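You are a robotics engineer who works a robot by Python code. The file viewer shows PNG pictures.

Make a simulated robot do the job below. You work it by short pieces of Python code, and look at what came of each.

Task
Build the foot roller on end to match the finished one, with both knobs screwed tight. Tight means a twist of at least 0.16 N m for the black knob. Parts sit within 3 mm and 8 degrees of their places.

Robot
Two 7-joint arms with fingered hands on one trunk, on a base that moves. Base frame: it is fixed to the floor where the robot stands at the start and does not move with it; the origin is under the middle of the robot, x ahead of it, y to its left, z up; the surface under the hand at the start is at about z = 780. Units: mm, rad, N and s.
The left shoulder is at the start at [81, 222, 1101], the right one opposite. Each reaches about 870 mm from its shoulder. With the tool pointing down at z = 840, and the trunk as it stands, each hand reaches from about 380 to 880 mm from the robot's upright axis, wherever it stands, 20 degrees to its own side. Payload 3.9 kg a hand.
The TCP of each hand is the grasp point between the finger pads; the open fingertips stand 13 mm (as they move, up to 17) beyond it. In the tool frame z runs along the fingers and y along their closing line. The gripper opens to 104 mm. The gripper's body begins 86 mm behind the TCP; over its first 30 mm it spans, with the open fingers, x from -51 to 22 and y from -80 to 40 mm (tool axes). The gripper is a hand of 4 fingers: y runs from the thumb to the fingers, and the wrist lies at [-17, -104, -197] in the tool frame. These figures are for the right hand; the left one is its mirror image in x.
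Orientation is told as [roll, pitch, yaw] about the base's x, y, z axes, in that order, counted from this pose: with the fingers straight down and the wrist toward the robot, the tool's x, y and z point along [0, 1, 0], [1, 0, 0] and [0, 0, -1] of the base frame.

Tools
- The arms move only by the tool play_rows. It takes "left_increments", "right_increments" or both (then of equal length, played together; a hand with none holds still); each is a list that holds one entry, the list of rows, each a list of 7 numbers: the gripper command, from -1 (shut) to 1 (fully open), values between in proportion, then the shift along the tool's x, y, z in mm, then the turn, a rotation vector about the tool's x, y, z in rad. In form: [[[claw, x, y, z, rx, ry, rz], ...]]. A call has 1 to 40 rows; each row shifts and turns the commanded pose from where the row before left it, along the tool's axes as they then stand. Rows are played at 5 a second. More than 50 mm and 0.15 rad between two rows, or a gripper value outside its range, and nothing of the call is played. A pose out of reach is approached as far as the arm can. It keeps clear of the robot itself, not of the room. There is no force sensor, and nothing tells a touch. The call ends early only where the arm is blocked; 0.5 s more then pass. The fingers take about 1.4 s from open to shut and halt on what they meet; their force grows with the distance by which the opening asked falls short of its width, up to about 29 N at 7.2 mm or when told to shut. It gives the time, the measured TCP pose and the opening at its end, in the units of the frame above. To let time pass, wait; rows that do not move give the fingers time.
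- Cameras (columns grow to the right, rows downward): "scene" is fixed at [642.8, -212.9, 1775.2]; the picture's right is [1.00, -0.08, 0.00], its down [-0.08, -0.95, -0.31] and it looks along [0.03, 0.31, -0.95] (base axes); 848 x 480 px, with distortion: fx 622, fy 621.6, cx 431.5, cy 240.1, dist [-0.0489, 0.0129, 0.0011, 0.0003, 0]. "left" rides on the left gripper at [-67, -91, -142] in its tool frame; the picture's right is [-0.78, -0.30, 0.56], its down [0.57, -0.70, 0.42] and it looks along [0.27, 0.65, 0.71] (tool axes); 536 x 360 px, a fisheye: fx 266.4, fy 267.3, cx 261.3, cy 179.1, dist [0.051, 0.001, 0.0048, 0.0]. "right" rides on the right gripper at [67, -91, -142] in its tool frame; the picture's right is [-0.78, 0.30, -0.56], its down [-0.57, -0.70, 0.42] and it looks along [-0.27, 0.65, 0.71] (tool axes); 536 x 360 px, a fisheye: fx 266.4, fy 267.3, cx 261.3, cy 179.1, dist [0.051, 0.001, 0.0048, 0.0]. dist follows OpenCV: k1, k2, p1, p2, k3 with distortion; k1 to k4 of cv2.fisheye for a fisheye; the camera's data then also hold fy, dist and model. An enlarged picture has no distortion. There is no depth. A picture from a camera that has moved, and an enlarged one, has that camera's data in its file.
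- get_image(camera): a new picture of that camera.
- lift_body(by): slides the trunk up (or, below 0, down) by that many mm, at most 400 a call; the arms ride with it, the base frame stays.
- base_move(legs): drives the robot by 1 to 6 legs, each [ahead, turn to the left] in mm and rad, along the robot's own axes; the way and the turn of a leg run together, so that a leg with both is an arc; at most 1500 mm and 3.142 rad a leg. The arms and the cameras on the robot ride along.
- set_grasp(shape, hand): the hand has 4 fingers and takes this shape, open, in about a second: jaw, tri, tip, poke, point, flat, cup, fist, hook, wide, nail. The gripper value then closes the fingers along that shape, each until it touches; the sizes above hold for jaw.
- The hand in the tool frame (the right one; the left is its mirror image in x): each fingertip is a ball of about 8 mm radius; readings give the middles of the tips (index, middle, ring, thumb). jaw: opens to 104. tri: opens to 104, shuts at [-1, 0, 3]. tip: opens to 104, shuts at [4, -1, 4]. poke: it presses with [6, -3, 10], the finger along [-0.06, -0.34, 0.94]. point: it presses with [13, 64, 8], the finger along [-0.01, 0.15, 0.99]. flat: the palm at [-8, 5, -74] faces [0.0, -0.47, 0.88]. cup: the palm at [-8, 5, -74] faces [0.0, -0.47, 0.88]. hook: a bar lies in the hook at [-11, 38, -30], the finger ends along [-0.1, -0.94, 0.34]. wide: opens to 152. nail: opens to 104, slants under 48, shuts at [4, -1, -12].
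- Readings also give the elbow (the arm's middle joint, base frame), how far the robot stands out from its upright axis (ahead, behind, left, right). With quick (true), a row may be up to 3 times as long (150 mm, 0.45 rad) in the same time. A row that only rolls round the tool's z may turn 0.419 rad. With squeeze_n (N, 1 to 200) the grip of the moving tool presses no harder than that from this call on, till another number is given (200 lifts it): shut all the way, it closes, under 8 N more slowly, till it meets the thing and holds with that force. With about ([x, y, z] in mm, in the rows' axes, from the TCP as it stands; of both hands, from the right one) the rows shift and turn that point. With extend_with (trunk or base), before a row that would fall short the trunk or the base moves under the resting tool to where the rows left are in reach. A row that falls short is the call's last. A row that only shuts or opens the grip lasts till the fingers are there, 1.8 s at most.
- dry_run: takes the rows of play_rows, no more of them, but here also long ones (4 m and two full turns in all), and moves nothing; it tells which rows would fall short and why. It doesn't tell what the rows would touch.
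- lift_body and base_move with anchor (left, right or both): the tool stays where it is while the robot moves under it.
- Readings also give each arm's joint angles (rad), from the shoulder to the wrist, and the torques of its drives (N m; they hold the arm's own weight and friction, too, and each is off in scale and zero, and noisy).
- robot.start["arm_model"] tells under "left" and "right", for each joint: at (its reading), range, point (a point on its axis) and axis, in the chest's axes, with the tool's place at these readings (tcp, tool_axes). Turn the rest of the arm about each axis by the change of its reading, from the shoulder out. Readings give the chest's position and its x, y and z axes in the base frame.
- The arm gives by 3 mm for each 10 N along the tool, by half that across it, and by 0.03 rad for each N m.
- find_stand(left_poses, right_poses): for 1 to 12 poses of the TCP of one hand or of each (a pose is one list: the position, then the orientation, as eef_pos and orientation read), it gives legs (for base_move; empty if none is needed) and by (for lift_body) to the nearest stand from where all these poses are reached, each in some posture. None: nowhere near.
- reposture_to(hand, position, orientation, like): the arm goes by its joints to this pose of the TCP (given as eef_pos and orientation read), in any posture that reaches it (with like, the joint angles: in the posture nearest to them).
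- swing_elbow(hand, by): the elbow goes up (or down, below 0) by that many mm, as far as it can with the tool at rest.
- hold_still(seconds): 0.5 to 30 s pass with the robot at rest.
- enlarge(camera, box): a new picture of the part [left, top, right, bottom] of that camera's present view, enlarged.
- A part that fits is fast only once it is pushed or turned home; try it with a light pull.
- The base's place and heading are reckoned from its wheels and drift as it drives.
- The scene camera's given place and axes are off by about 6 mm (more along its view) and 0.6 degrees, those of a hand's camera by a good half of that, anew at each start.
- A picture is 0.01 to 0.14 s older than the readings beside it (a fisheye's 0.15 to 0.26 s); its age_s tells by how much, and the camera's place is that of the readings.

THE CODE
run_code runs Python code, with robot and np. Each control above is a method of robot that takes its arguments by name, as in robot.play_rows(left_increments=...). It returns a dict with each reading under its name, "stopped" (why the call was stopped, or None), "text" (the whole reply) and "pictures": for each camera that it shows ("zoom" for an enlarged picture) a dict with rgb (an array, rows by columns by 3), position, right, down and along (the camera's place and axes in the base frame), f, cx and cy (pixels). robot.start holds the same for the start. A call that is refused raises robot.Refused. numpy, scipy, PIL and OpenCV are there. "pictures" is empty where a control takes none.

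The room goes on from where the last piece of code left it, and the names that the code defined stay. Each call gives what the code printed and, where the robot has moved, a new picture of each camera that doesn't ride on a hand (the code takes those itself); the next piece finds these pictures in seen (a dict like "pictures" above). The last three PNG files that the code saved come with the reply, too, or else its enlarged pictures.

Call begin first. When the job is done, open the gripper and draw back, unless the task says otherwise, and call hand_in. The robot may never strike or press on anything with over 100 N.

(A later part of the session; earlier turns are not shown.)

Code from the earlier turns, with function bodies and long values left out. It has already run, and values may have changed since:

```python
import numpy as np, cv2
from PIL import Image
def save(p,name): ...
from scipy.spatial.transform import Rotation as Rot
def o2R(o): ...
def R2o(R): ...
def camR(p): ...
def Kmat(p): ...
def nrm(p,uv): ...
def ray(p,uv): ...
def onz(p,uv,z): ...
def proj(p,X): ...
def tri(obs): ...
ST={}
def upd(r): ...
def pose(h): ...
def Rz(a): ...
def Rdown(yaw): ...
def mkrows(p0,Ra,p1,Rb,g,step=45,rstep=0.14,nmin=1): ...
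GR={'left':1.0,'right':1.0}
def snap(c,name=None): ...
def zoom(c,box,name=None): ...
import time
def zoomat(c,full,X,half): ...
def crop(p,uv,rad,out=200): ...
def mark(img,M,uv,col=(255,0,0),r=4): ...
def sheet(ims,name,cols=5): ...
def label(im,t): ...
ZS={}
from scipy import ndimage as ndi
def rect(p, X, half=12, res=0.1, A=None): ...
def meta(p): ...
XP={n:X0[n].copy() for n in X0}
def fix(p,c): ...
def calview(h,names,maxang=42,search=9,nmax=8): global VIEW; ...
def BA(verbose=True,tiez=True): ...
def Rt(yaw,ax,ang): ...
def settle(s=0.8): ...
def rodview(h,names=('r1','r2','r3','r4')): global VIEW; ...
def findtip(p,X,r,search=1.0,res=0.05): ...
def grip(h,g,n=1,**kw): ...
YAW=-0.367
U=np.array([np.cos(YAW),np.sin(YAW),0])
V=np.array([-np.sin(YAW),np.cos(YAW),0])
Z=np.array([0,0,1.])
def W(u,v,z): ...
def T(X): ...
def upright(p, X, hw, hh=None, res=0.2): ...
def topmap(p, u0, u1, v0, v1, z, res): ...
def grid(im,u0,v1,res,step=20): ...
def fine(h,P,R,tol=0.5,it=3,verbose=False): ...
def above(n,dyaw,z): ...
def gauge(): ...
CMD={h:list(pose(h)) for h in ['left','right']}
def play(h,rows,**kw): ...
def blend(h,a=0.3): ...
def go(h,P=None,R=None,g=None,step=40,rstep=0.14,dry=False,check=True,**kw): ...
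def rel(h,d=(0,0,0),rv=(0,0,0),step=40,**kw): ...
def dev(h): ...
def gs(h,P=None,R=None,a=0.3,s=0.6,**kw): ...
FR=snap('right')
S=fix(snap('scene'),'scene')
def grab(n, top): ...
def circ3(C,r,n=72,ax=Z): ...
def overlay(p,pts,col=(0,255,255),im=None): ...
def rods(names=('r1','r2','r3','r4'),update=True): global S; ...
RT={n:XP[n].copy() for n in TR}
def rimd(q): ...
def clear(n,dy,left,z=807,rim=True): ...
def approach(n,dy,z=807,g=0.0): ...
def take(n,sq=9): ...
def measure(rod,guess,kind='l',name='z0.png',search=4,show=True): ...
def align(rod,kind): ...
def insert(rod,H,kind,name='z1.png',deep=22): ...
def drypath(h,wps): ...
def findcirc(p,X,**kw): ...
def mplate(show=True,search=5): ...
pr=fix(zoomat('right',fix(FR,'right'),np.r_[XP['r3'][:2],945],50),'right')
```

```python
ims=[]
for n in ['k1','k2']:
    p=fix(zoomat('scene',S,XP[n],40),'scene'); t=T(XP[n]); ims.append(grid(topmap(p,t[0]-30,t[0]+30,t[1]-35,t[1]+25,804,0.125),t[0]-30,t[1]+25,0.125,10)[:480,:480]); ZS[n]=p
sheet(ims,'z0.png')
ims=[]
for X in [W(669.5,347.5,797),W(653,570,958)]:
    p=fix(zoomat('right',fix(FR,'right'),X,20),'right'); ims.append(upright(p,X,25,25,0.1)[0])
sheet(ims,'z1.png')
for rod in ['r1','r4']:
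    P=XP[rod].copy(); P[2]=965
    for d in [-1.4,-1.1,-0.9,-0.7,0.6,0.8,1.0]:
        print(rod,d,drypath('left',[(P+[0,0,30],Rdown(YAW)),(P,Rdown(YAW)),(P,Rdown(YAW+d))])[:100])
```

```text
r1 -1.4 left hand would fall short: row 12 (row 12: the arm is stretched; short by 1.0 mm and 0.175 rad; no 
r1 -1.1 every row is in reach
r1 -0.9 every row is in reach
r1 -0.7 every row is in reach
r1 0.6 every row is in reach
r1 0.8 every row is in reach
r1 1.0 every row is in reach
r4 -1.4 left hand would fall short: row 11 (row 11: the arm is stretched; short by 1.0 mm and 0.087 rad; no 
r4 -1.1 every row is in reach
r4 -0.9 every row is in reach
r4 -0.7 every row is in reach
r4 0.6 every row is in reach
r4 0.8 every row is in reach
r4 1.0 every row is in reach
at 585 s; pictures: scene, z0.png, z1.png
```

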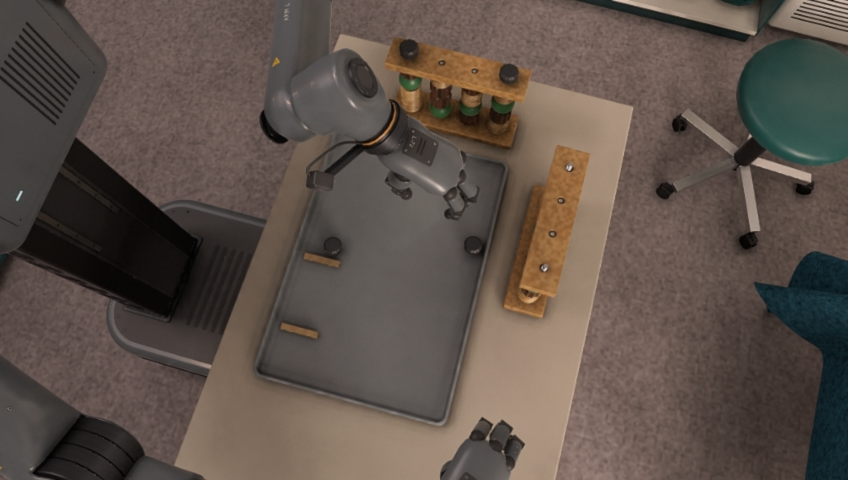

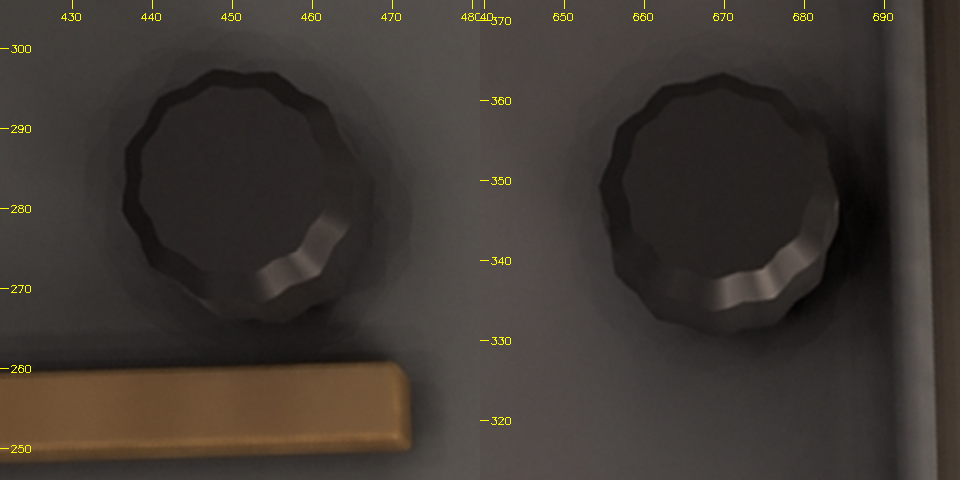

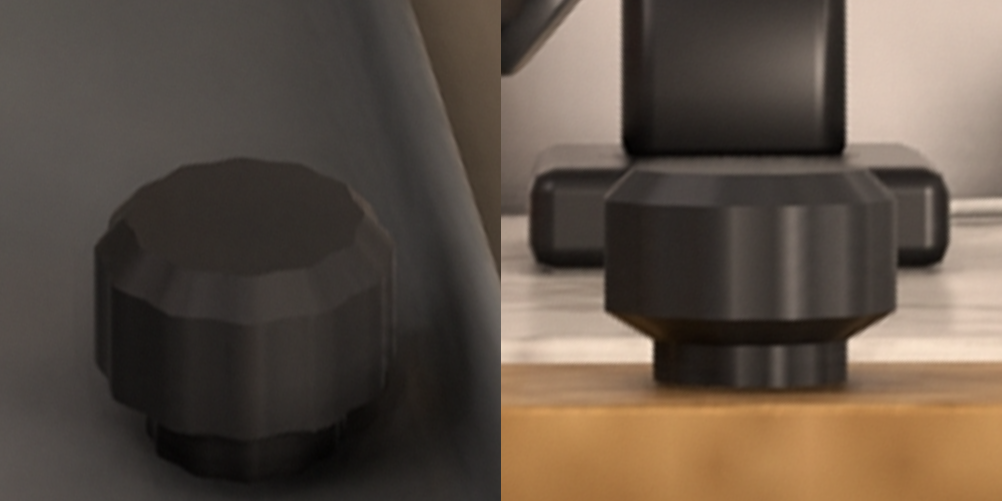

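```python
XP['k1']=W(451.25,282.75,806.3); XP['k2']=W(669.3,349.6,806.3)
GOFF=np.array([1.0,-0.7,0])
P,R=above('k1',0.15,905); go('left',W(540,290,930),R,g=-0.15); gs('left',P,R,a=0.4)
P,R=above('k1',0.15,850); gs('left',P,R,a=0.4,step=25); print(dev('left'),T(ST['left_elbow']))
KPROF=[(0,9.6),(7.5,14.4),(18.8,14.4),(21.8,12.1)]
def ksil(p,B):
    pts=np.vstack([circ3(B+[0,0,z],r,48) for z,r in KPROF]); c=(pts-p['position'])@camR(p)
    uv=np.c_[c[:,0]/c[:,2]*p['f']+p['cx'],c[:,1]/c[:,2]*p['f']+p['cy']]
    h=cv2.convexHull(uv.astype(np.float32)).reshape(-1,2).astype(float); h=np.vstack([h,h[:1]])
    s=np.r_[0,np.cumsum(np.linalg.norm(np.diff(h,axis=0),axis=1))]; t=np.linspace(0,s[-1],120,endpoint=False)
    q=np.c_[np.interp(t,s,h[:,0]),np.interp(t,s,h[:,1])]; d=np.roll(q,-1,0)-np.roll(q,1,0); n=np.c_[d[:,1],-d[:,0]]; n/=np.linalg.norm(n,axis=1)[:,None]
    if ((q-q.mean(0))*n).sum()<0: n=-n
    return q,n
def fitknob(p,B,search=4):
    # B: centre of the knob's underside; returns the picture point of it
    G=ndi.gaussian_filter(np.log(p['rgb'].astype(float).mean(2)+10),1.0); q,n=ksil(p,B); sc=p['f']/((B-p['position'])@p['along'])
    g=np.arange(-search*sc,search*sc,0.08*sc); gx,gy=np.meshgrid(g,g); w=0.45*sc
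    f=lambda k: ndi.map_coordinates(G,[q[:,1]+k*n[:,1]+gy[...,None],q[:,0]+k*n[:,0]+gx[...,None]],order=1,mode='nearest')
    d=f(w)-f(-w); s=(np.sign(d)*np.sqrt(np.abs(d))).mean(-1); s=ndi.gaussian_filter(s,2); i=np.unravel_index(s.argmax(),s.shape); sh=np.array([gx[i],gy[i]])
    im=p['rgb'].copy()
    for a in q+sh: cv2.circle(im,(int(round(a[0])),int(round(a[1]))),0,(0,255,255),-1)
    o=dict(p); o['rgb']=im
    return proj(p,B)[0]+sh,s[i],crop(o,q.mean(0)+sh,26*sc,400)[0]
ff=fix(snap('left'),'left'); B=XP['k1']-[0,0,21.8]; pl=fix(zoomat('left',ff,B+[0,0,10],45),'left')
uv,s,im=fitknob(pl,B); uv2,s2,im2=fitknob(ZS['k1'],B); print(T(onz(pl,uv,B[2])-B),s,T(onz(ZS['k1'],uv2,B[2])-B),s2); sheet([im,im2],'s.png')
```

```text
(array([-0.35, -0.12,  0.54]), array([0.41, 1.28, 0.6 ])) [ 260.59  619.99 1048.  ]
[-0.3 -1.   0. ] 0.2593434602066485 [-0.52  0.54  0.  ] 0.288978828698545
at 589 s; pictures: scene, s.png
```

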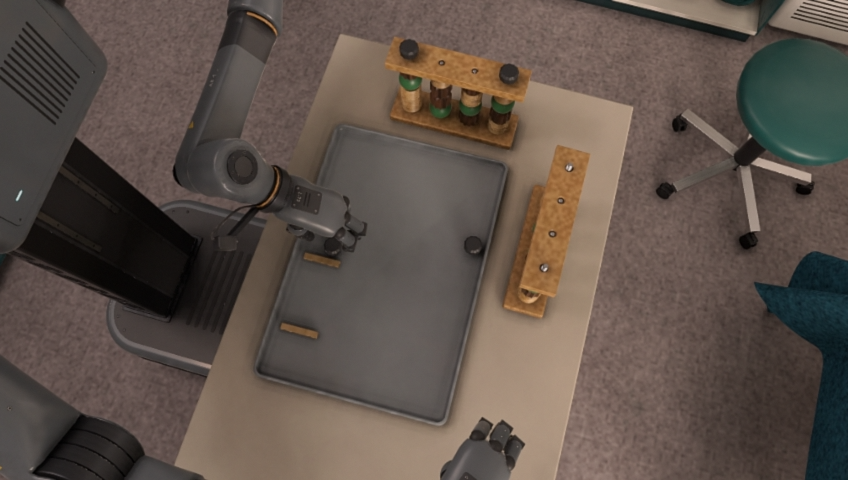

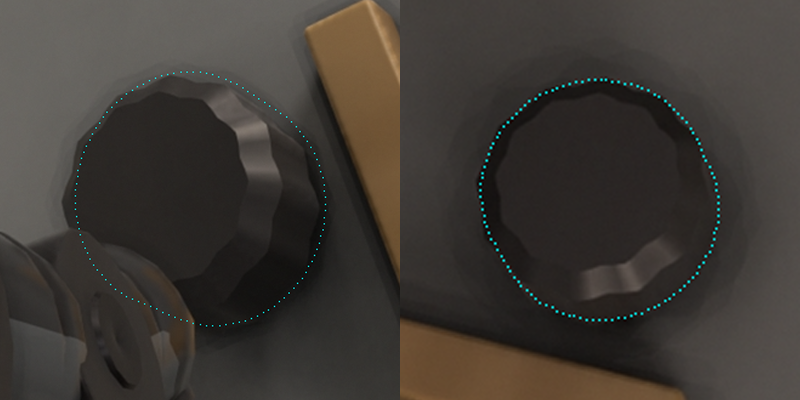

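```python
P,R=above('k1',0.15,815); go('left',P,R,step=15); P,R=above('k1',0.15,801.2); gs('left',P,R,step=5,a=0.1); print(dev('left'))
grip('left',-1,squeeze_n=10); settle(0.5); print(ST['left_gripper_width'],ST['left_fingertips'])
ZK=784.5-CMD['left'][0][2]
rel('left',[0,0,16],step=8); rel('left',[0,0,80],step=30); go('left',W(540,290,930))
gs('left',W(700,290,1090),Rdown(YAW),s=0.8); print(ST['left_gripper_width'])
B=CMD['left'][0]+[0,0,ZK]; pr=fix(zoomat('right',fix(FR,'right'),B+[0,0,8],28),'right'); save(pr,'z0.png'); print(proj(FR,B))
```

```text
(array([-0.07, -0.87,  0.27]), array([0.62, 1.91, 0.9 ]))
19.8 [[-7.6, 16.5, 4.4], [10.6, 18.4, 3.6], [30.7, -6.8, -61.3], [-0.3, -22.0, 2.6]]
20.5
[[262.37 -26.04]]
at 599 s; pictures: scene, z0.png
```

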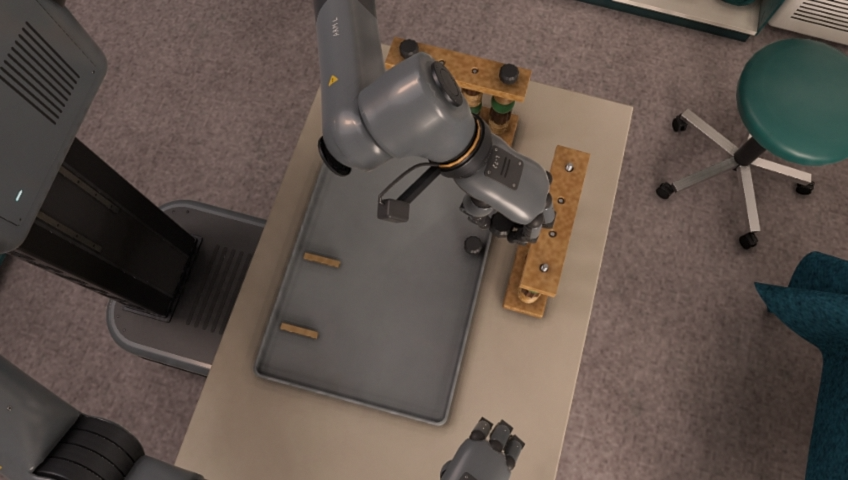

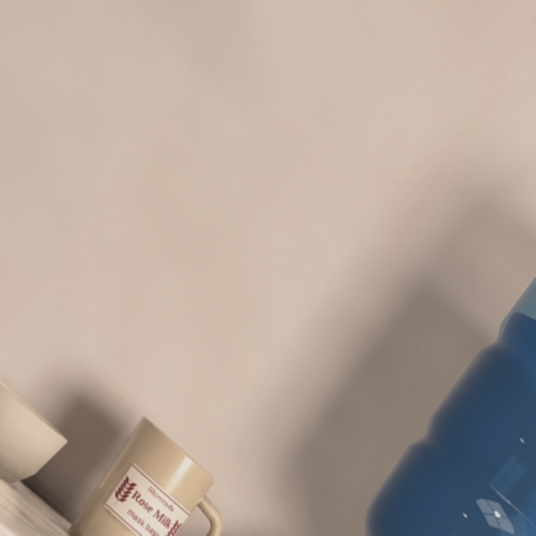

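```python
print(proj(FR,W(785,300,1060)))
gs('left',W(785,300,1075),Rdown(YAW),s=0.8)
B=CMD['left'][0]+[0,0,ZK]; pr=fix(zoomat('right',fix(FR,'right'),B+[0,0,8],25),'right'); im=upright(pr,B+[0,0,8],25,22,0.07)[0]
Image.fromarray(np.clip(255*(im/255.)**0.55,0,255).astype(np.uint8)).save('z0.png')
```

```text
[[300.74  25.19]]
at 601 s; pictures: scene, z0.png
```

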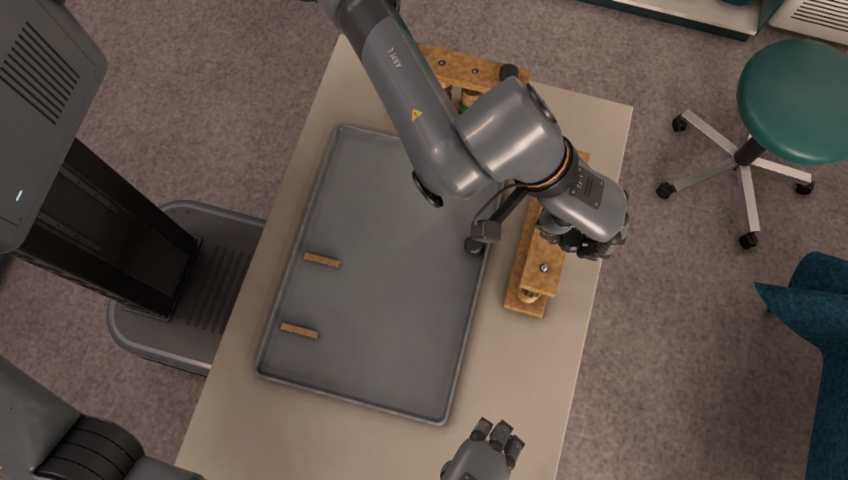

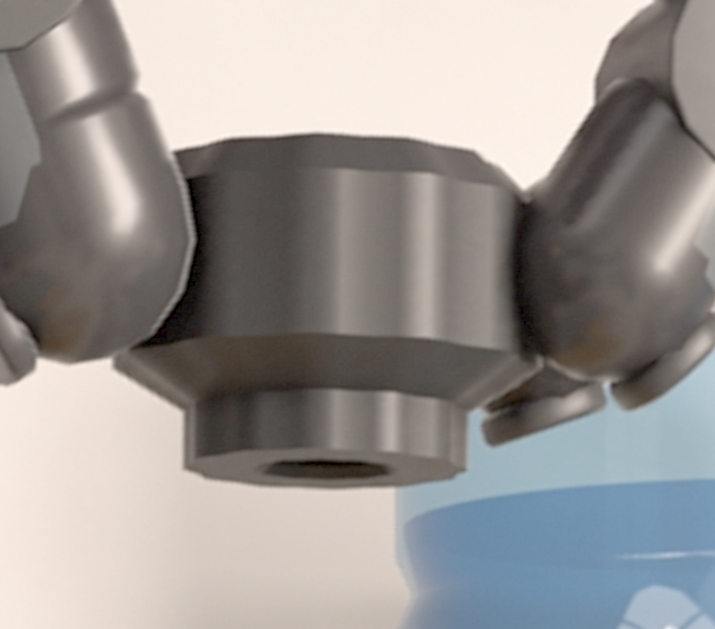

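```python
def gam(im,g=0.6): return np.clip(255*(im/255.)**g,0,255).astype(np.uint8)
def mknob(rod,B=None,name='z0.png'):
    if B is None: B=np.r_[XP[rod][:2],CMD['left'][0][2]+ZK]
    pl=fix(zoom('left',[230,175,335,280]),'left'); ps=fix(zoomat('scene',S,B+[0,0,10],40),'scene')
    uv,s,im=fitknob(pl,B); uv2,s2,im2=fitknob(ps,B)
    X,e=tri([(pl,uv),(ps,uv2)])
    print('left',T(onz(pl,uv,B[2])-XP[rod]),round(s,2),'scene',T(onz(ps,uv2,B[2])-XP[rod]),round(s2,2),'tri',T(X-XP[rod]),e[0])
    c=XP[rod]+[0,0,3]; pr=fix(zoomat('right',fix(FR,'right'),c,22),'right'); u,a=upright(pr,c,25,33.3,0.0833); cv2.line(u,(300,0),(300,800),(255,0,0),1)
    Image.fromarray(gam(np.hstack([u[:800],np.vstack([im,im2])]))).save(name)
    return onz(ps,uv2,B[2])
R=Rdown(YAW); P=XP['r1']+[0,0,25-ZK]; gs('left',P-R@GOFF,R,a=0.3); P=XP['r1']+[0,0,5-ZK]; gs('left',P-R@GOFF,R,step=8,a=0.0,s=0.8)
B=mknob('r1')
```

```text
left [0.8  0.06 5.  ] 0.16 scene [-0.63  2.09  5.  ] 0.55 tri [-1.29 -0.85  9.23] 0.7184034783645784
at 605 s; pictures: scene, z0.png
```

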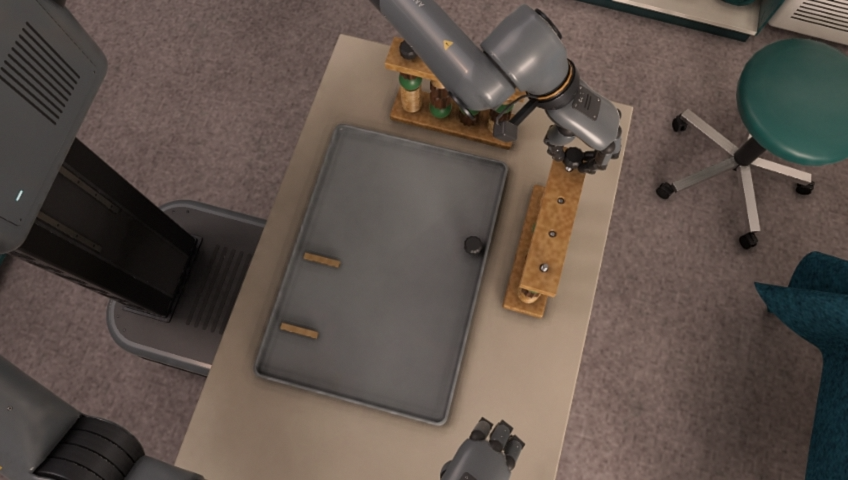

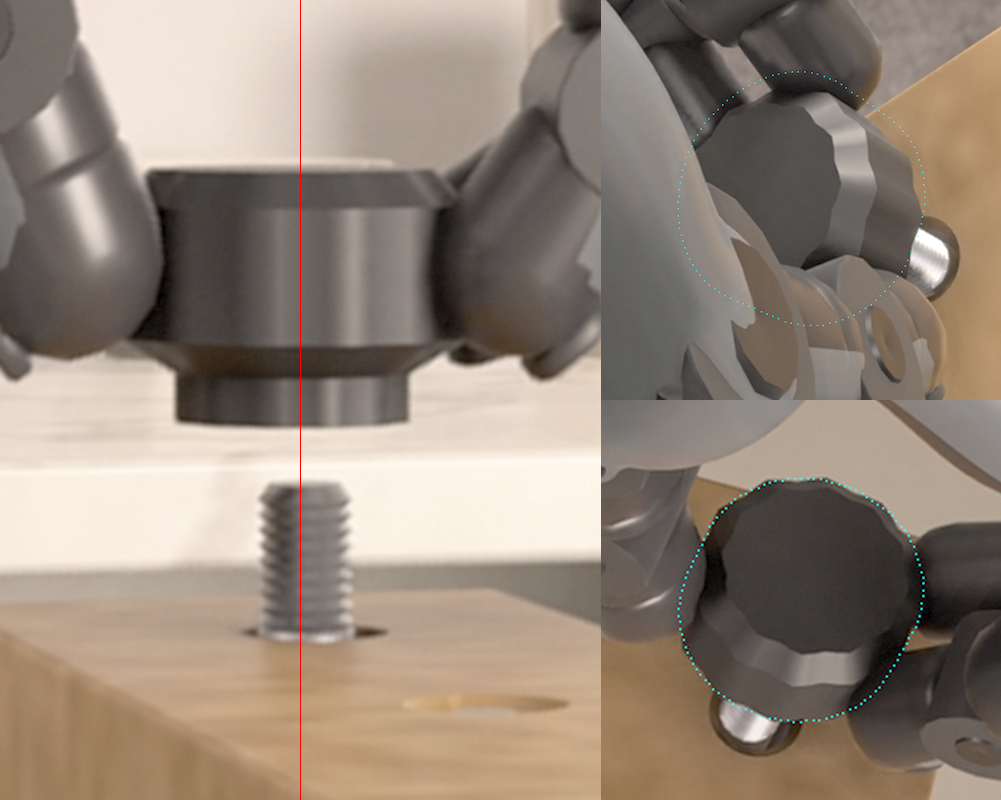

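```python
rel('left',W(0.45,-1.6,-3)); settle(0.8); B=mknob('r1')
```

```text
left [ 0.25 -1.61  2.  ] 0.17 scene [-0.36  0.17  2.  ] 0.47 tri [-0.81 -1.83  4.42] 0.7061499278472889
at 606 s; pictures: scene, z0.png
```

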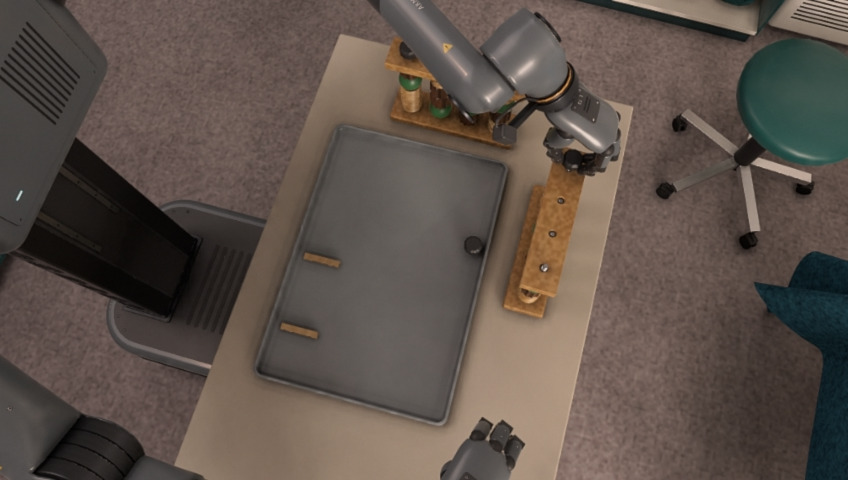

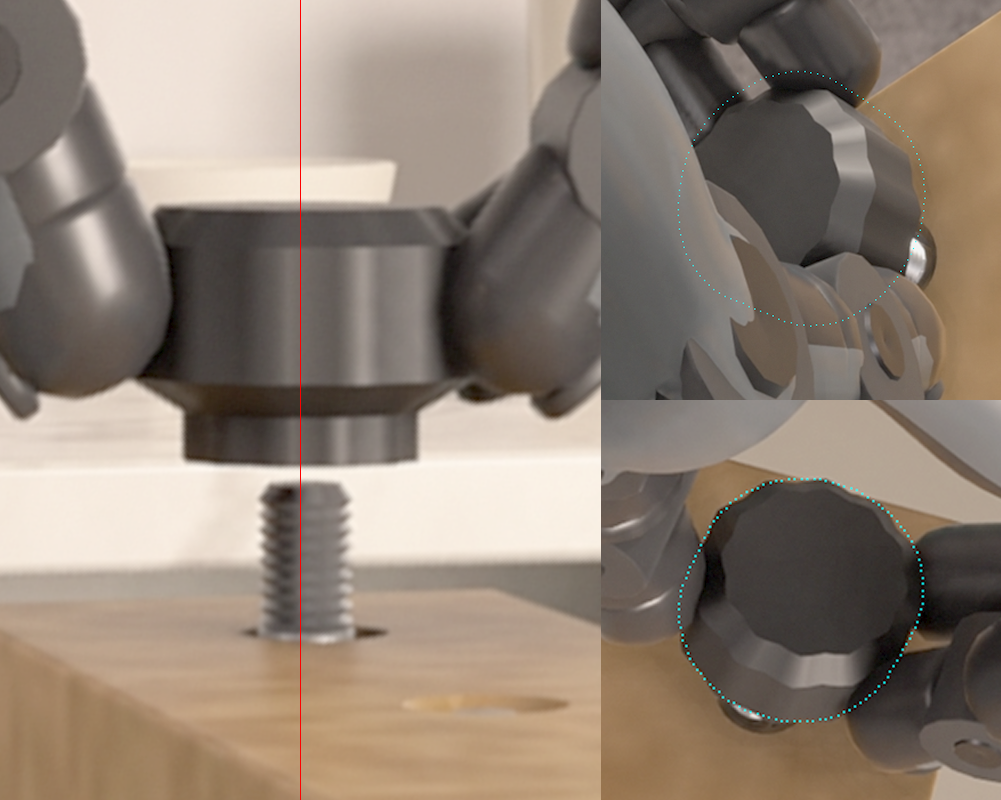

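```python
GM={}
def gsetup(rod):
    c=XP[rod]+[0,0,0]; uv=proj(fix(FR,'right'),c)[0]; box=[uv[0]-22,uv[1]-22,uv[0]+22,uv[1]+22]
    GM[rod]=(box,meta(fix(zoom('right',box),'right')))
def gpic(rod):
    box,m=GM[rod]; p=dict(m); p['rgb']=zoom('right',box)['rgb']; return upright(p,XP[rod],22,24,0.1)[0]
def gheight(im):
    # lowest dark row of the hub beside the rod
    g=im.astype(float).mean(2); out=[]
    for cols in (slice(140,170),slice(278,308)):
        pr=ndi.gaussian_filter1d(np.log(g[:,cols].mean(1)+10),1.5); d=np.gradient(pr); out.append(int(200+np.argmax(d[200:440])))
    return out
gsetup('r1'); ims=[]
for dz in [0,2,1.5,1.5]:
    if dz: rel('left',W(0.07,-0.03,-dz)); settle(0.6)
    im=gpic('r1'); ims.append(gam(im)); print('cmd bottom',round(CMD['left'][0][2]+ZK-XP['r1'][2],1),gheight(im),dev('left')[0],ST['left_fingertips'][0],ST['left_joint torques'])
sheet(ims,'s.png',4)
```

```text
cmd bottom 2.0 [262, 262] [-0.98 -1.36 -1.65] [-7.6, 16.5, 4.4] [17.52, 10.05, 8.37, 2.26, -1.11, 0.61, -0.03]
cmd bottom 0.0 [281, 282] [ 0.21 -0.42  0.45] [-7.6, 16.5, 4.4] [17.48, 10.22, 8.4, 2.42, -1.12, 0.62, -0.02]
cmd bottom -1.5 [294, 296] [ 0.23 -0.9  -0.25] [-7.6, 16.5, 4.4] [17.33, 10.21, 8.23, 2.21, -1.14, 0.6, -0.04]
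cmd bottom -3.0 [308, 310] [ 1.76 -0.03  0.85] [-7.6, 16.5, 4.4] [17.78, 10.38, 7.99, 2.3, -1.12, 0.59, -0.01]
at 610 s; pictures: scene, s.png
```

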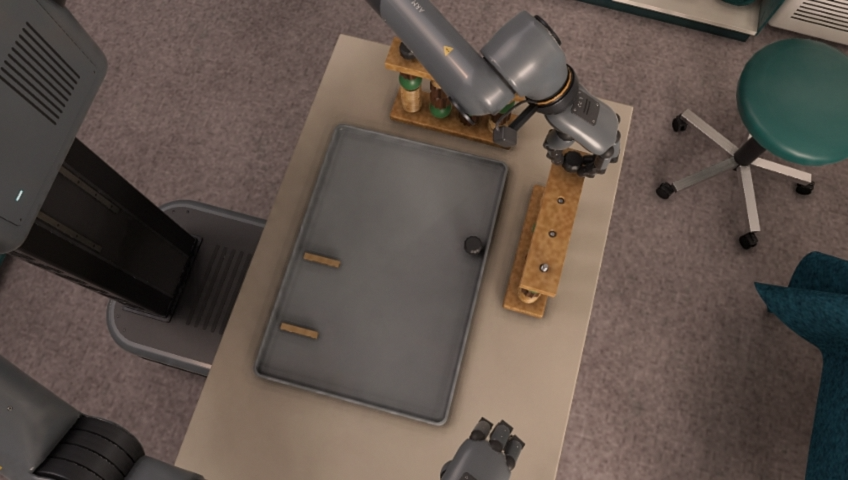

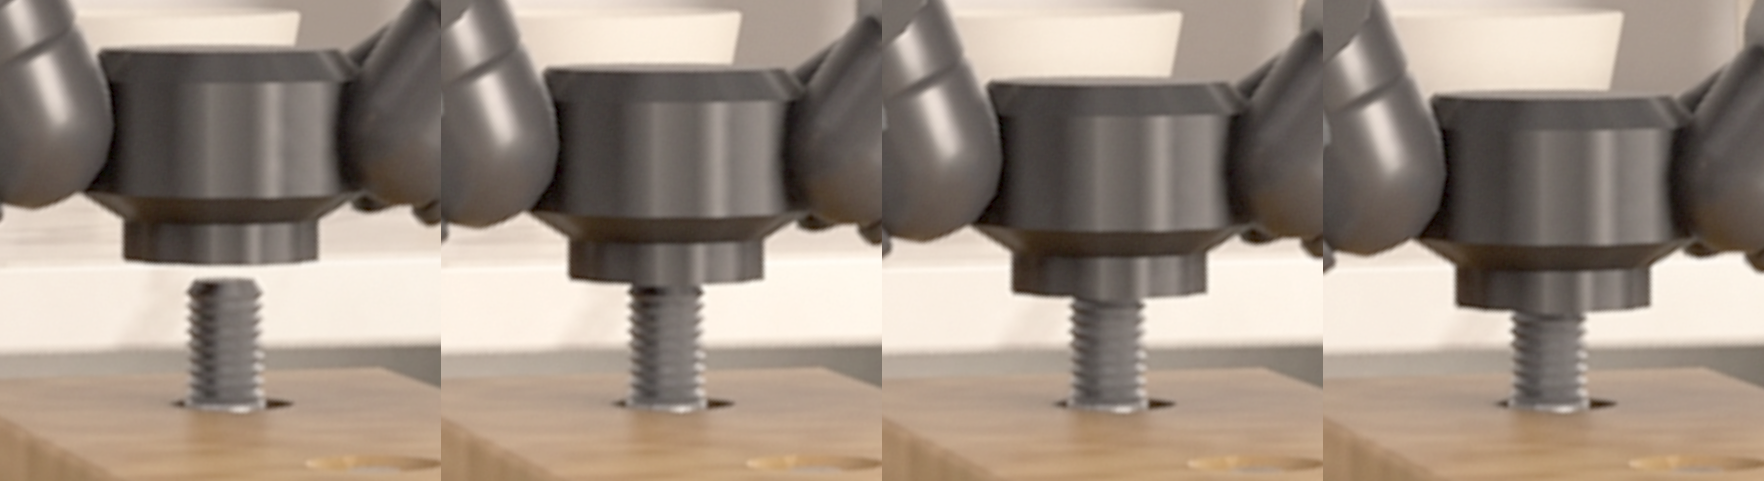

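```python
ims=[]; last=309
for i in range(5):
    rel('left',W(-0.1 if i<2 else 0,0,-1.3)); settle(0.6)
    im=gpic('r1'); ims.append(gam(im)); h=np.mean(gheight(im)); print('cmd bottom',round(CMD['left'][0][2]+ZK-XP['r1'][2],1),gheight(im),dev('left')[0],ST['left_fingertips'][0],ST['left_joint torques'])
    if h-last<6: break
    last=h
sheet(ims,'s.png',4)
```

```text
cmd bottom -4.3 [321, 324] [-0.63 -1.63  0.65] [-7.6, 16.5, 4.4] [17.58, 10.29, 8.08, 2.33, -1.11, 0.64, -0.03]
cmd bottom -5.6 [334, 335] [ 0.23 -0.27 -0.75] [-8.6, 16.2, 3.2] [17.92, 9.77, 8.37, 2.56, -1.23, 0.8, -0.01]
cmd bottom -6.9 [346, 308] [ 0.26 -0.05  1.05] [-7.9, 16.0, 4.3] [17.96, 10.24, 8.43, 2.06, -1.28, 0.73, 0.02]
at 613 s; pictures: scene, s.png
```

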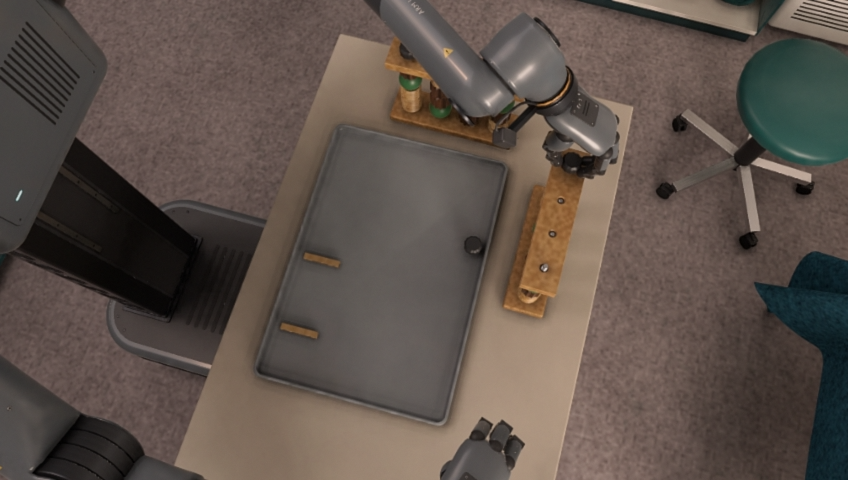

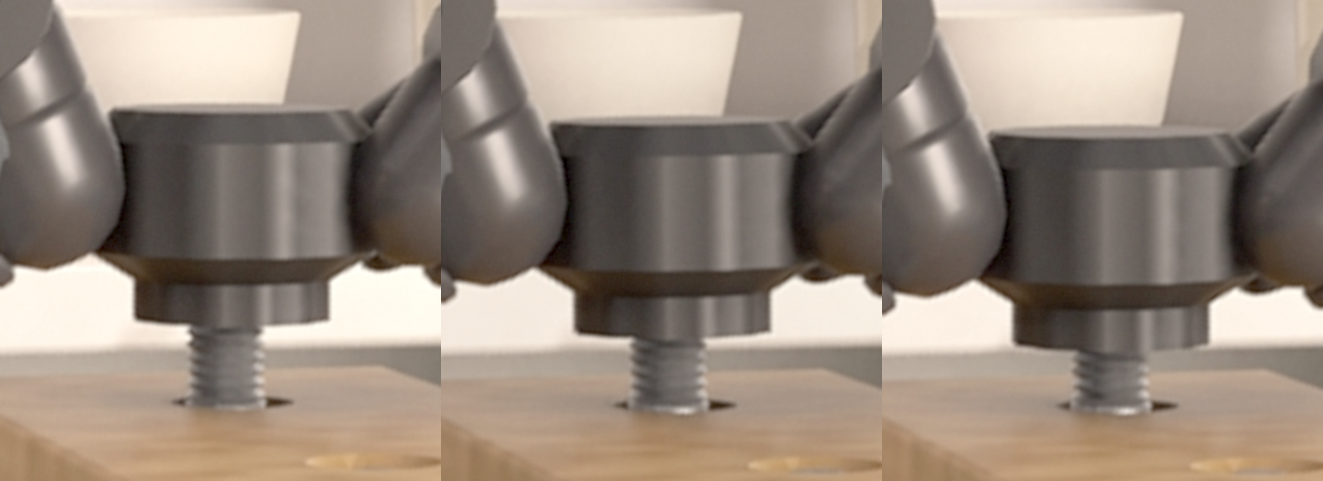

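```python
def gtop(im):
    g=im.astype(float).mean(2); pr=ndi.gaussian_filter1d(g[:,205:250].mean(1),1.2); d=-np.gradient(pr)[20:260]; i=int(np.argmax(d))
    return round(20+i+0.5*(d[i-1]-d[i+1])/(d[i-1]-2*d[i]+d[i+1]),1)
ims=[]; last=gtop(im); print(last)
for i in range(4):
    rel('left',W(-0.1 if i<2 else 0,0,-1.2)); settle(0.6)
    im=gpic('r1'); ims.append(gam(im)); h=gtop(im); print('cmd bottom',round(CMD['left'][0][2]+ZK-XP['r1'][2],1),h,dev('left')[0],ST['left_fingertips'][0],ST['left_joint torques'])
    if h-last<5: break
    last=h
sheet(ims,'s.png',4)
```

```text
124.7
cmd bottom -8.1 125.5 [ 0.11 -0.25  2.05] [-7.9, 16.0, 4.3] [15.71, 11.01, 7.3, 1.7, -1.0, 0.3, -0.09]
at 614 s; pictures: scene, s.png
```

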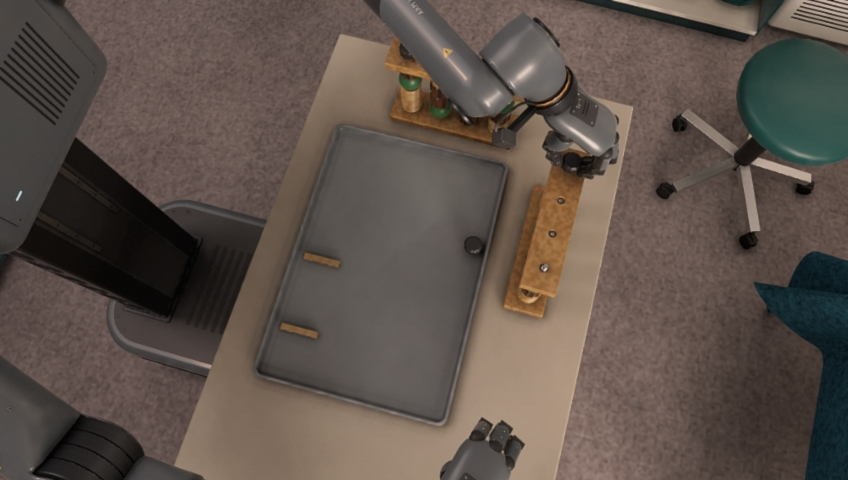

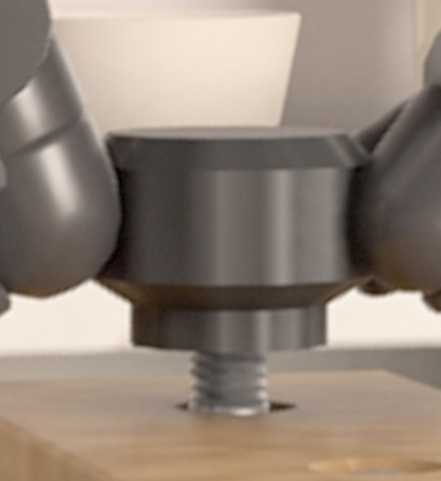

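```python
def dyaw(h='left'):
    y=CMD[h][1][:,1]; return np.arctan2(y@V,y@U)
def turn(A,dth,dz=0,rstep=0.14,h='left',**kw):
    p,R=CMD[h]; n=int(np.ceil(abs(dth)/rstep)); rows=[]; A=np.r_[A[:2],0]
    for i in range(n):
        Q=Rz(dth/n); p2=A+Q@(p-A)+[0,0,dz/n]; R2=Q@R
        rows.append([float(GR[h])]+[float(x) for x in R.T@(p2-p)]+[float(x) for x in Rot.from_matrix(R.T@R2).as_rotvec()]); p,R=p2,R2
    return play(h,rows,**kw)
def frame():
    ps=fix(zoom('scene',[480,240,620,320]),'scene'); Y,rr,s,vis=findtip(ps,RT['r4'],3,search=2.5); return T(Y-RT['r4'])[:2],round(s,2)
print(CMD['left'][1].T@(XP['r1']-CMD['left'][0]),frame())
ims=[]
for k in range(2):
    turn(XP['r1'],-0.5,-0.1,rstep=0.1); settle(0.6)
    im=gpic('r1'); ims.append(gam(im)); print(round(dyaw(),2),gtop(im),dev('left'),ST['left_fingertips'],ST['left_joint torques'],frame())
sheet(ims,'s.png',4)
```

```text
[ 2.69 -1.06  8.63] (array([-0.04, -0.18]), np.float64(0.84))
-0.5 127.8 (array([-0.26,  0.42,  1.75]), array([-2.02, -5.74, -7.  ])) [[-7.9, 16.0, 4.3], [10.6, 18.4, 3.6], [29.9, -4.0, -64.7], [0.3, -21.0, 3.5]] [16.41, 10.16, 7.08, 1.87, -0.63, 0.48, 0.0] (array([-0.04, -0.18]), np.float64(0.84))
-1.0 129.1 (array([-0.46, -0.58,  1.15]), array([-4.29, -6.3 , -4.99])) [[-7.9, 16.0, 4.3], [10.6, 18.4, 3.6], [29.9, -4.0, -64.7], [0.3, -21.0, 3.5]] [17.32, 9.37, 5.18, 2.73, -0.12, 0.36, -0.07] (array([-0.04, -0.18]), np.float64(0.86))
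at 618 s; pictures: scene, s.png
```

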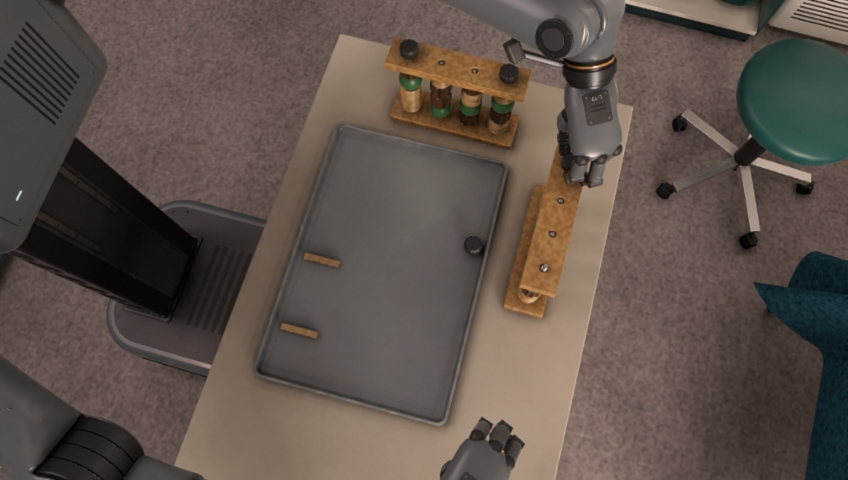

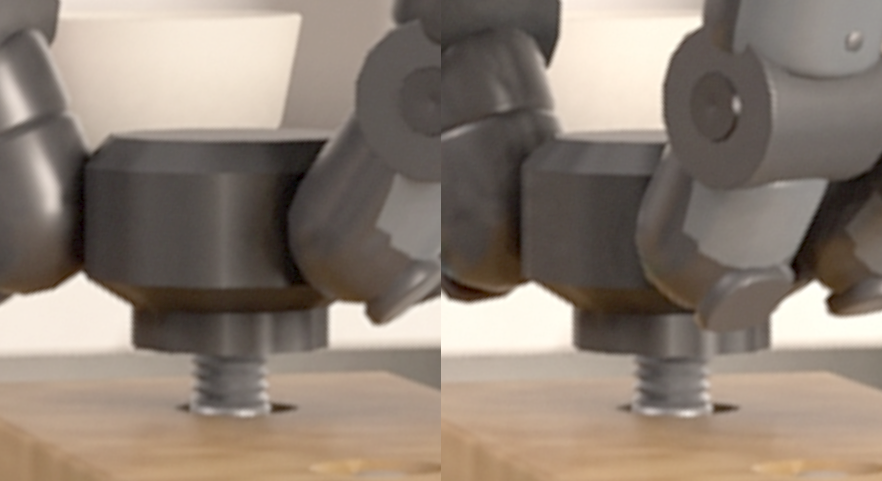

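```python
KB={'r1':953.6}; TOT={'r1':1.0}; PITCH=1.25
KOFF=np.array([1.6,-1.0,0])
def regrip(rod,dy0):
    grip('left',-0.2); 
    R=CMD['left'][1]; P=np.r_[XP[rod][:2],KB[rod]-ZK]; go('left',P-R@KOFF,R)
    turn(XP[rod],dy0-dyaw(),rstep=0.145); settle(0.5); blend('left',0.15)
    R=Rdown(YAW+dy0); go('left',P-R@KOFF,R)
def stroke(rod,dy0=0.85,dy1=-1.0,sq=10):
    regrip(rod,dy0); e0=T(ST['left_elbow'])
    grip('left',-1,squeeze_n=sq); w=ST['left_gripper_width']
    dz=-PITCH*(dy0-dy1)/2/np.pi
    turn(XP[rod],dy1-dy0,dz,rstep=0.12); settle(0.5); KB[rod]+=dz; TOT[rod]+=dy0-dy1
    return w,e0
ims=[]
for k in range(2):
    w,e0=stroke('r1')
    im=gpic('r1'); ims.append(gam(im)); print('tot',TOT['r1'],'KB',round(KB['r1'],2),'top',gtop(im),'w',w,ST['left_gripper_width'],dev('left'),e0,T(ST['left_elbow']),frame())
sheet(ims,'s.png',4)
```

```text
tot 2.85 KB 953.23 top 138.1 w 22.8 22.3 (array([ 0.62,  1.46, -0.06]), array([-2.52, -1.62,  3.  ])) [ 381.17  541.53 1140.8 ] [ 379.12  577.81 1174.2 ] (array([-0.18, -0.93]), np.float64(0.84))
tot 4.7 KB 952.86 top 140.2 w 20.5 20.2 (array([ 0.46, -2.03,  1.51]), array([0.84, 0.54, 1.  ])) [ 382.23  546.87 1146.7 ] [ 378.54  576.52 1179.2 ] (array([-1.44, -0.71]), np.float64(0.83))
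at 641 s; pictures: scene, s.png
```

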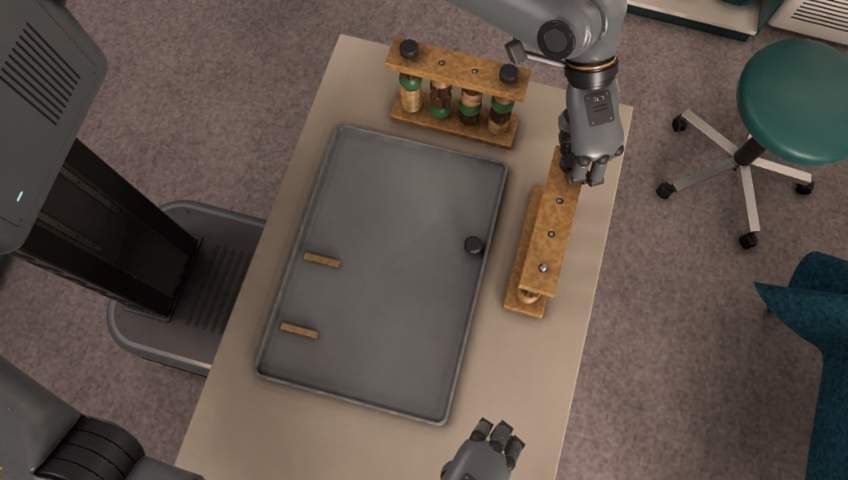

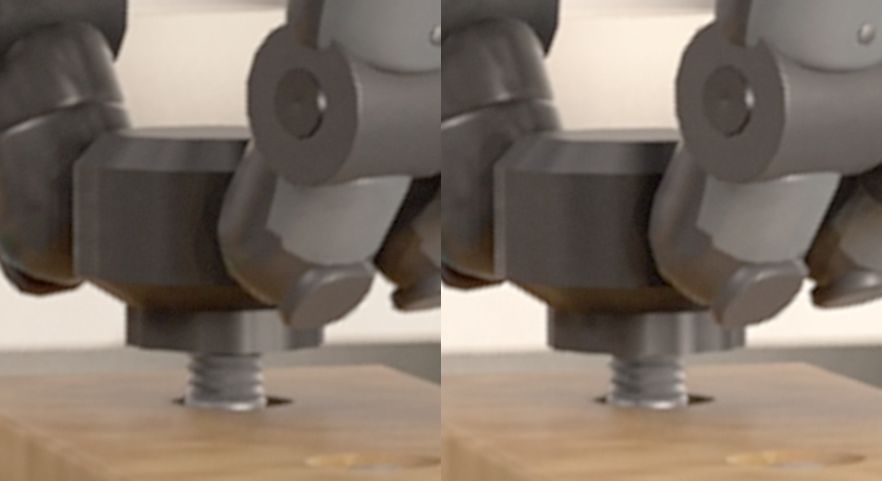

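```python
regrip('r1',0.0); settle(0.5)
def locate(rod,show=None):
    ps=fix(zoomat('scene',S,np.r_[XP[rod][:2],KB[rod]+10],40),'scene'); B=np.r_[XP[rod][:2],KB[rod]]
    uv,s,im=fitknob(ps,B,search=4); X=onz(ps,uv,B[2]); return X,s,im
X,s,im=locate('r1'); print(T(X-XP['r1']),s,frame()); ims=rods(('r2','r3','r4'))
g=gpic('r1'); Image.fromarray(np.hstack([gam(im),gam(g)[40:440]])).save('s.png'); sheet(ims,'s2.png')
```

```text
[-0.6  -0.63 -7.65] 0.4291038295767872 (array([-0.3 , -0.76]), np.float64(0.82))
r2 [-0.47 -0.45] 0.6; r3 [-0.1  -0.31] 0.61; r4 [-0.45 -0.65] 0.74;
at 646 s; pictures: scene, s.png, s2.png
```

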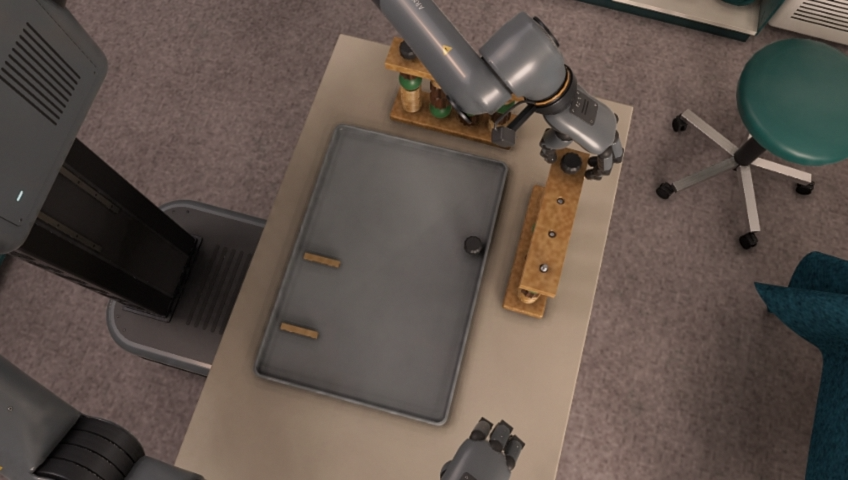

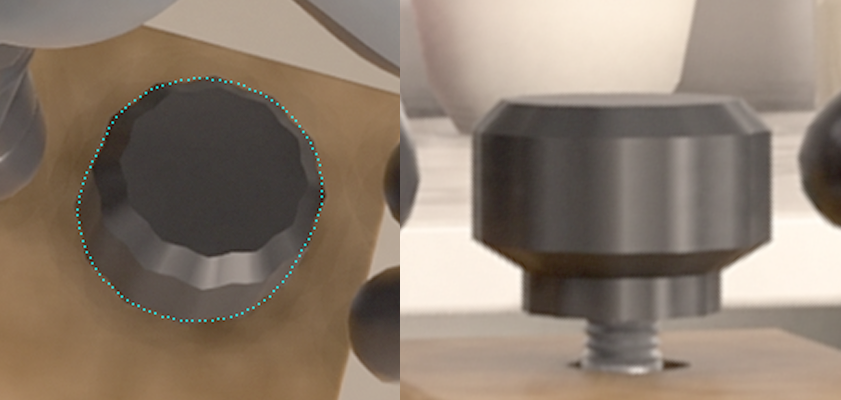

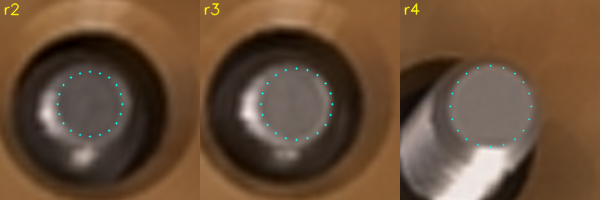

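```python
XP['r1']=np.r_[X[:2],XP['r1'][2]]
def check(rod):
    regrip(rod,0.0); settle(0.5); X,s,im=locate(rod); print(' tot %.1f KB %.2f moved'%(TOT[rod],KB[rod]),T(X-XP[rod])[:2],round(s,2))
    if s>0.25: XP[rod]=np.r_[X[:2],XP[rod][2]]
    return gam(gpic(rod))
t0=time.time(); ims=[]
for k in range(5):
    stroke('r1'); print(dev('left'),ST['left_gripper_width'])
    if k in (1,4): ims.append(check('r1'))
sheet(ims,'s.png'); print(frame(),time.time()-t0)
```

```text
(array([-0.1 ,  0.51,  0.87]), array([ 3.25, -5.04,  4.  ])) 21.0
(array([0.46, 0.73, 0.84]), array([-1.74, -4.69,  3.01])) 19.2
 tot 8.4 KB 952.13 moved [-0.48 -0.05] 0.41
(array([0.38, 1.95, 1.21]), array([-0.54,  0.84,  2.  ])) 19.7
(array([-0.72,  1.75,  1.78]), array([ 0.44, -8.05,  7.01])) 20.7
(array([-0.82,  0.32,  0.95]), array([-1.5 , -6.91,  2.01])) 18.8
 tot 13.9 KB 951.02 moved [-3.89  1.67] 0.41
(array([-1.36,  0.76]), np.float64(0.86)) 378.38478922843933
at 707 s; pictures: scene, s.png
```

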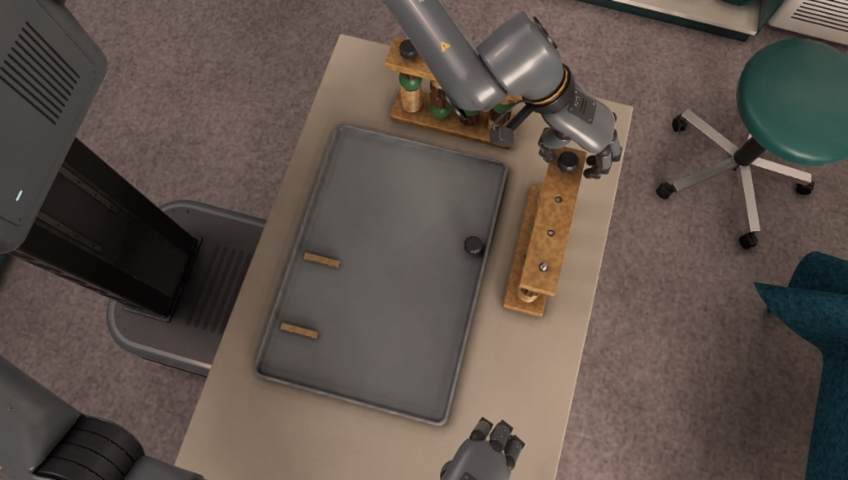

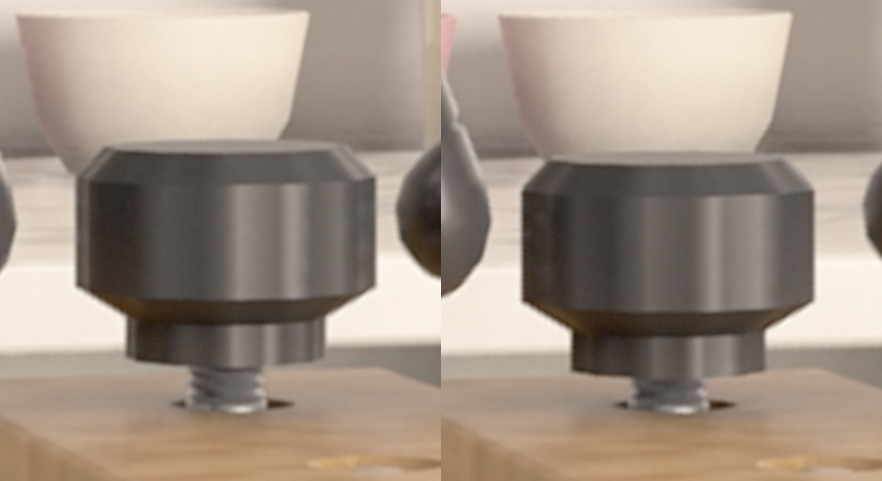

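```python
X,s,im=locate('r1'); print(T(X-XP['r1']),s); XP['r1']=np.r_[X[:2],XP['r1'][2]]
d4=frame()[0]; XP['r4']=RT['r4']+W(d4[0],d4[1],0); print(T(XP['r1']),T(XP['r4']))
# right camera offset from the rod tip seen in it
pr=fix(zoomat('right',fix(FR,'right'),W(772,275,800),35),'right'); save(pr,'z0.png')
ps=fix(zoomat('scene',S,W(772,275,800),45),'scene')
Image.fromarray(np.hstack([grid(topmap(q,725,820,245,320,792,0.2),725,320,0.2,10) for q in (ps,pr)])).save('z1.png')
im,a=upright(pr,W(740,267,790),25,25,0.1); cv2.line(im,(0,250),(500,250),(255,0,0),1); Image.fromarray(im).save('z2.png')
r=upd(robot.set_grasp(shape='tip',hand='right')); GR['right']=1.0; print(ST['right_fingertips'],ST['right_gripper_width'])
```

```text
[ 0.08  0.02 -9.5 ] 0.3976778511812651
[768.95 454.86 960.52] [772.54 299.04 960.51]
[[11.9, 57.7, 3.5], [-11.1, -3.5, -45.3], [-30.0, -8.1, -48.4], [0.8, -58.3, 0.9]] 96.1
at 708 s; pictures: scene, z0.png, z1.png, z2.png
```

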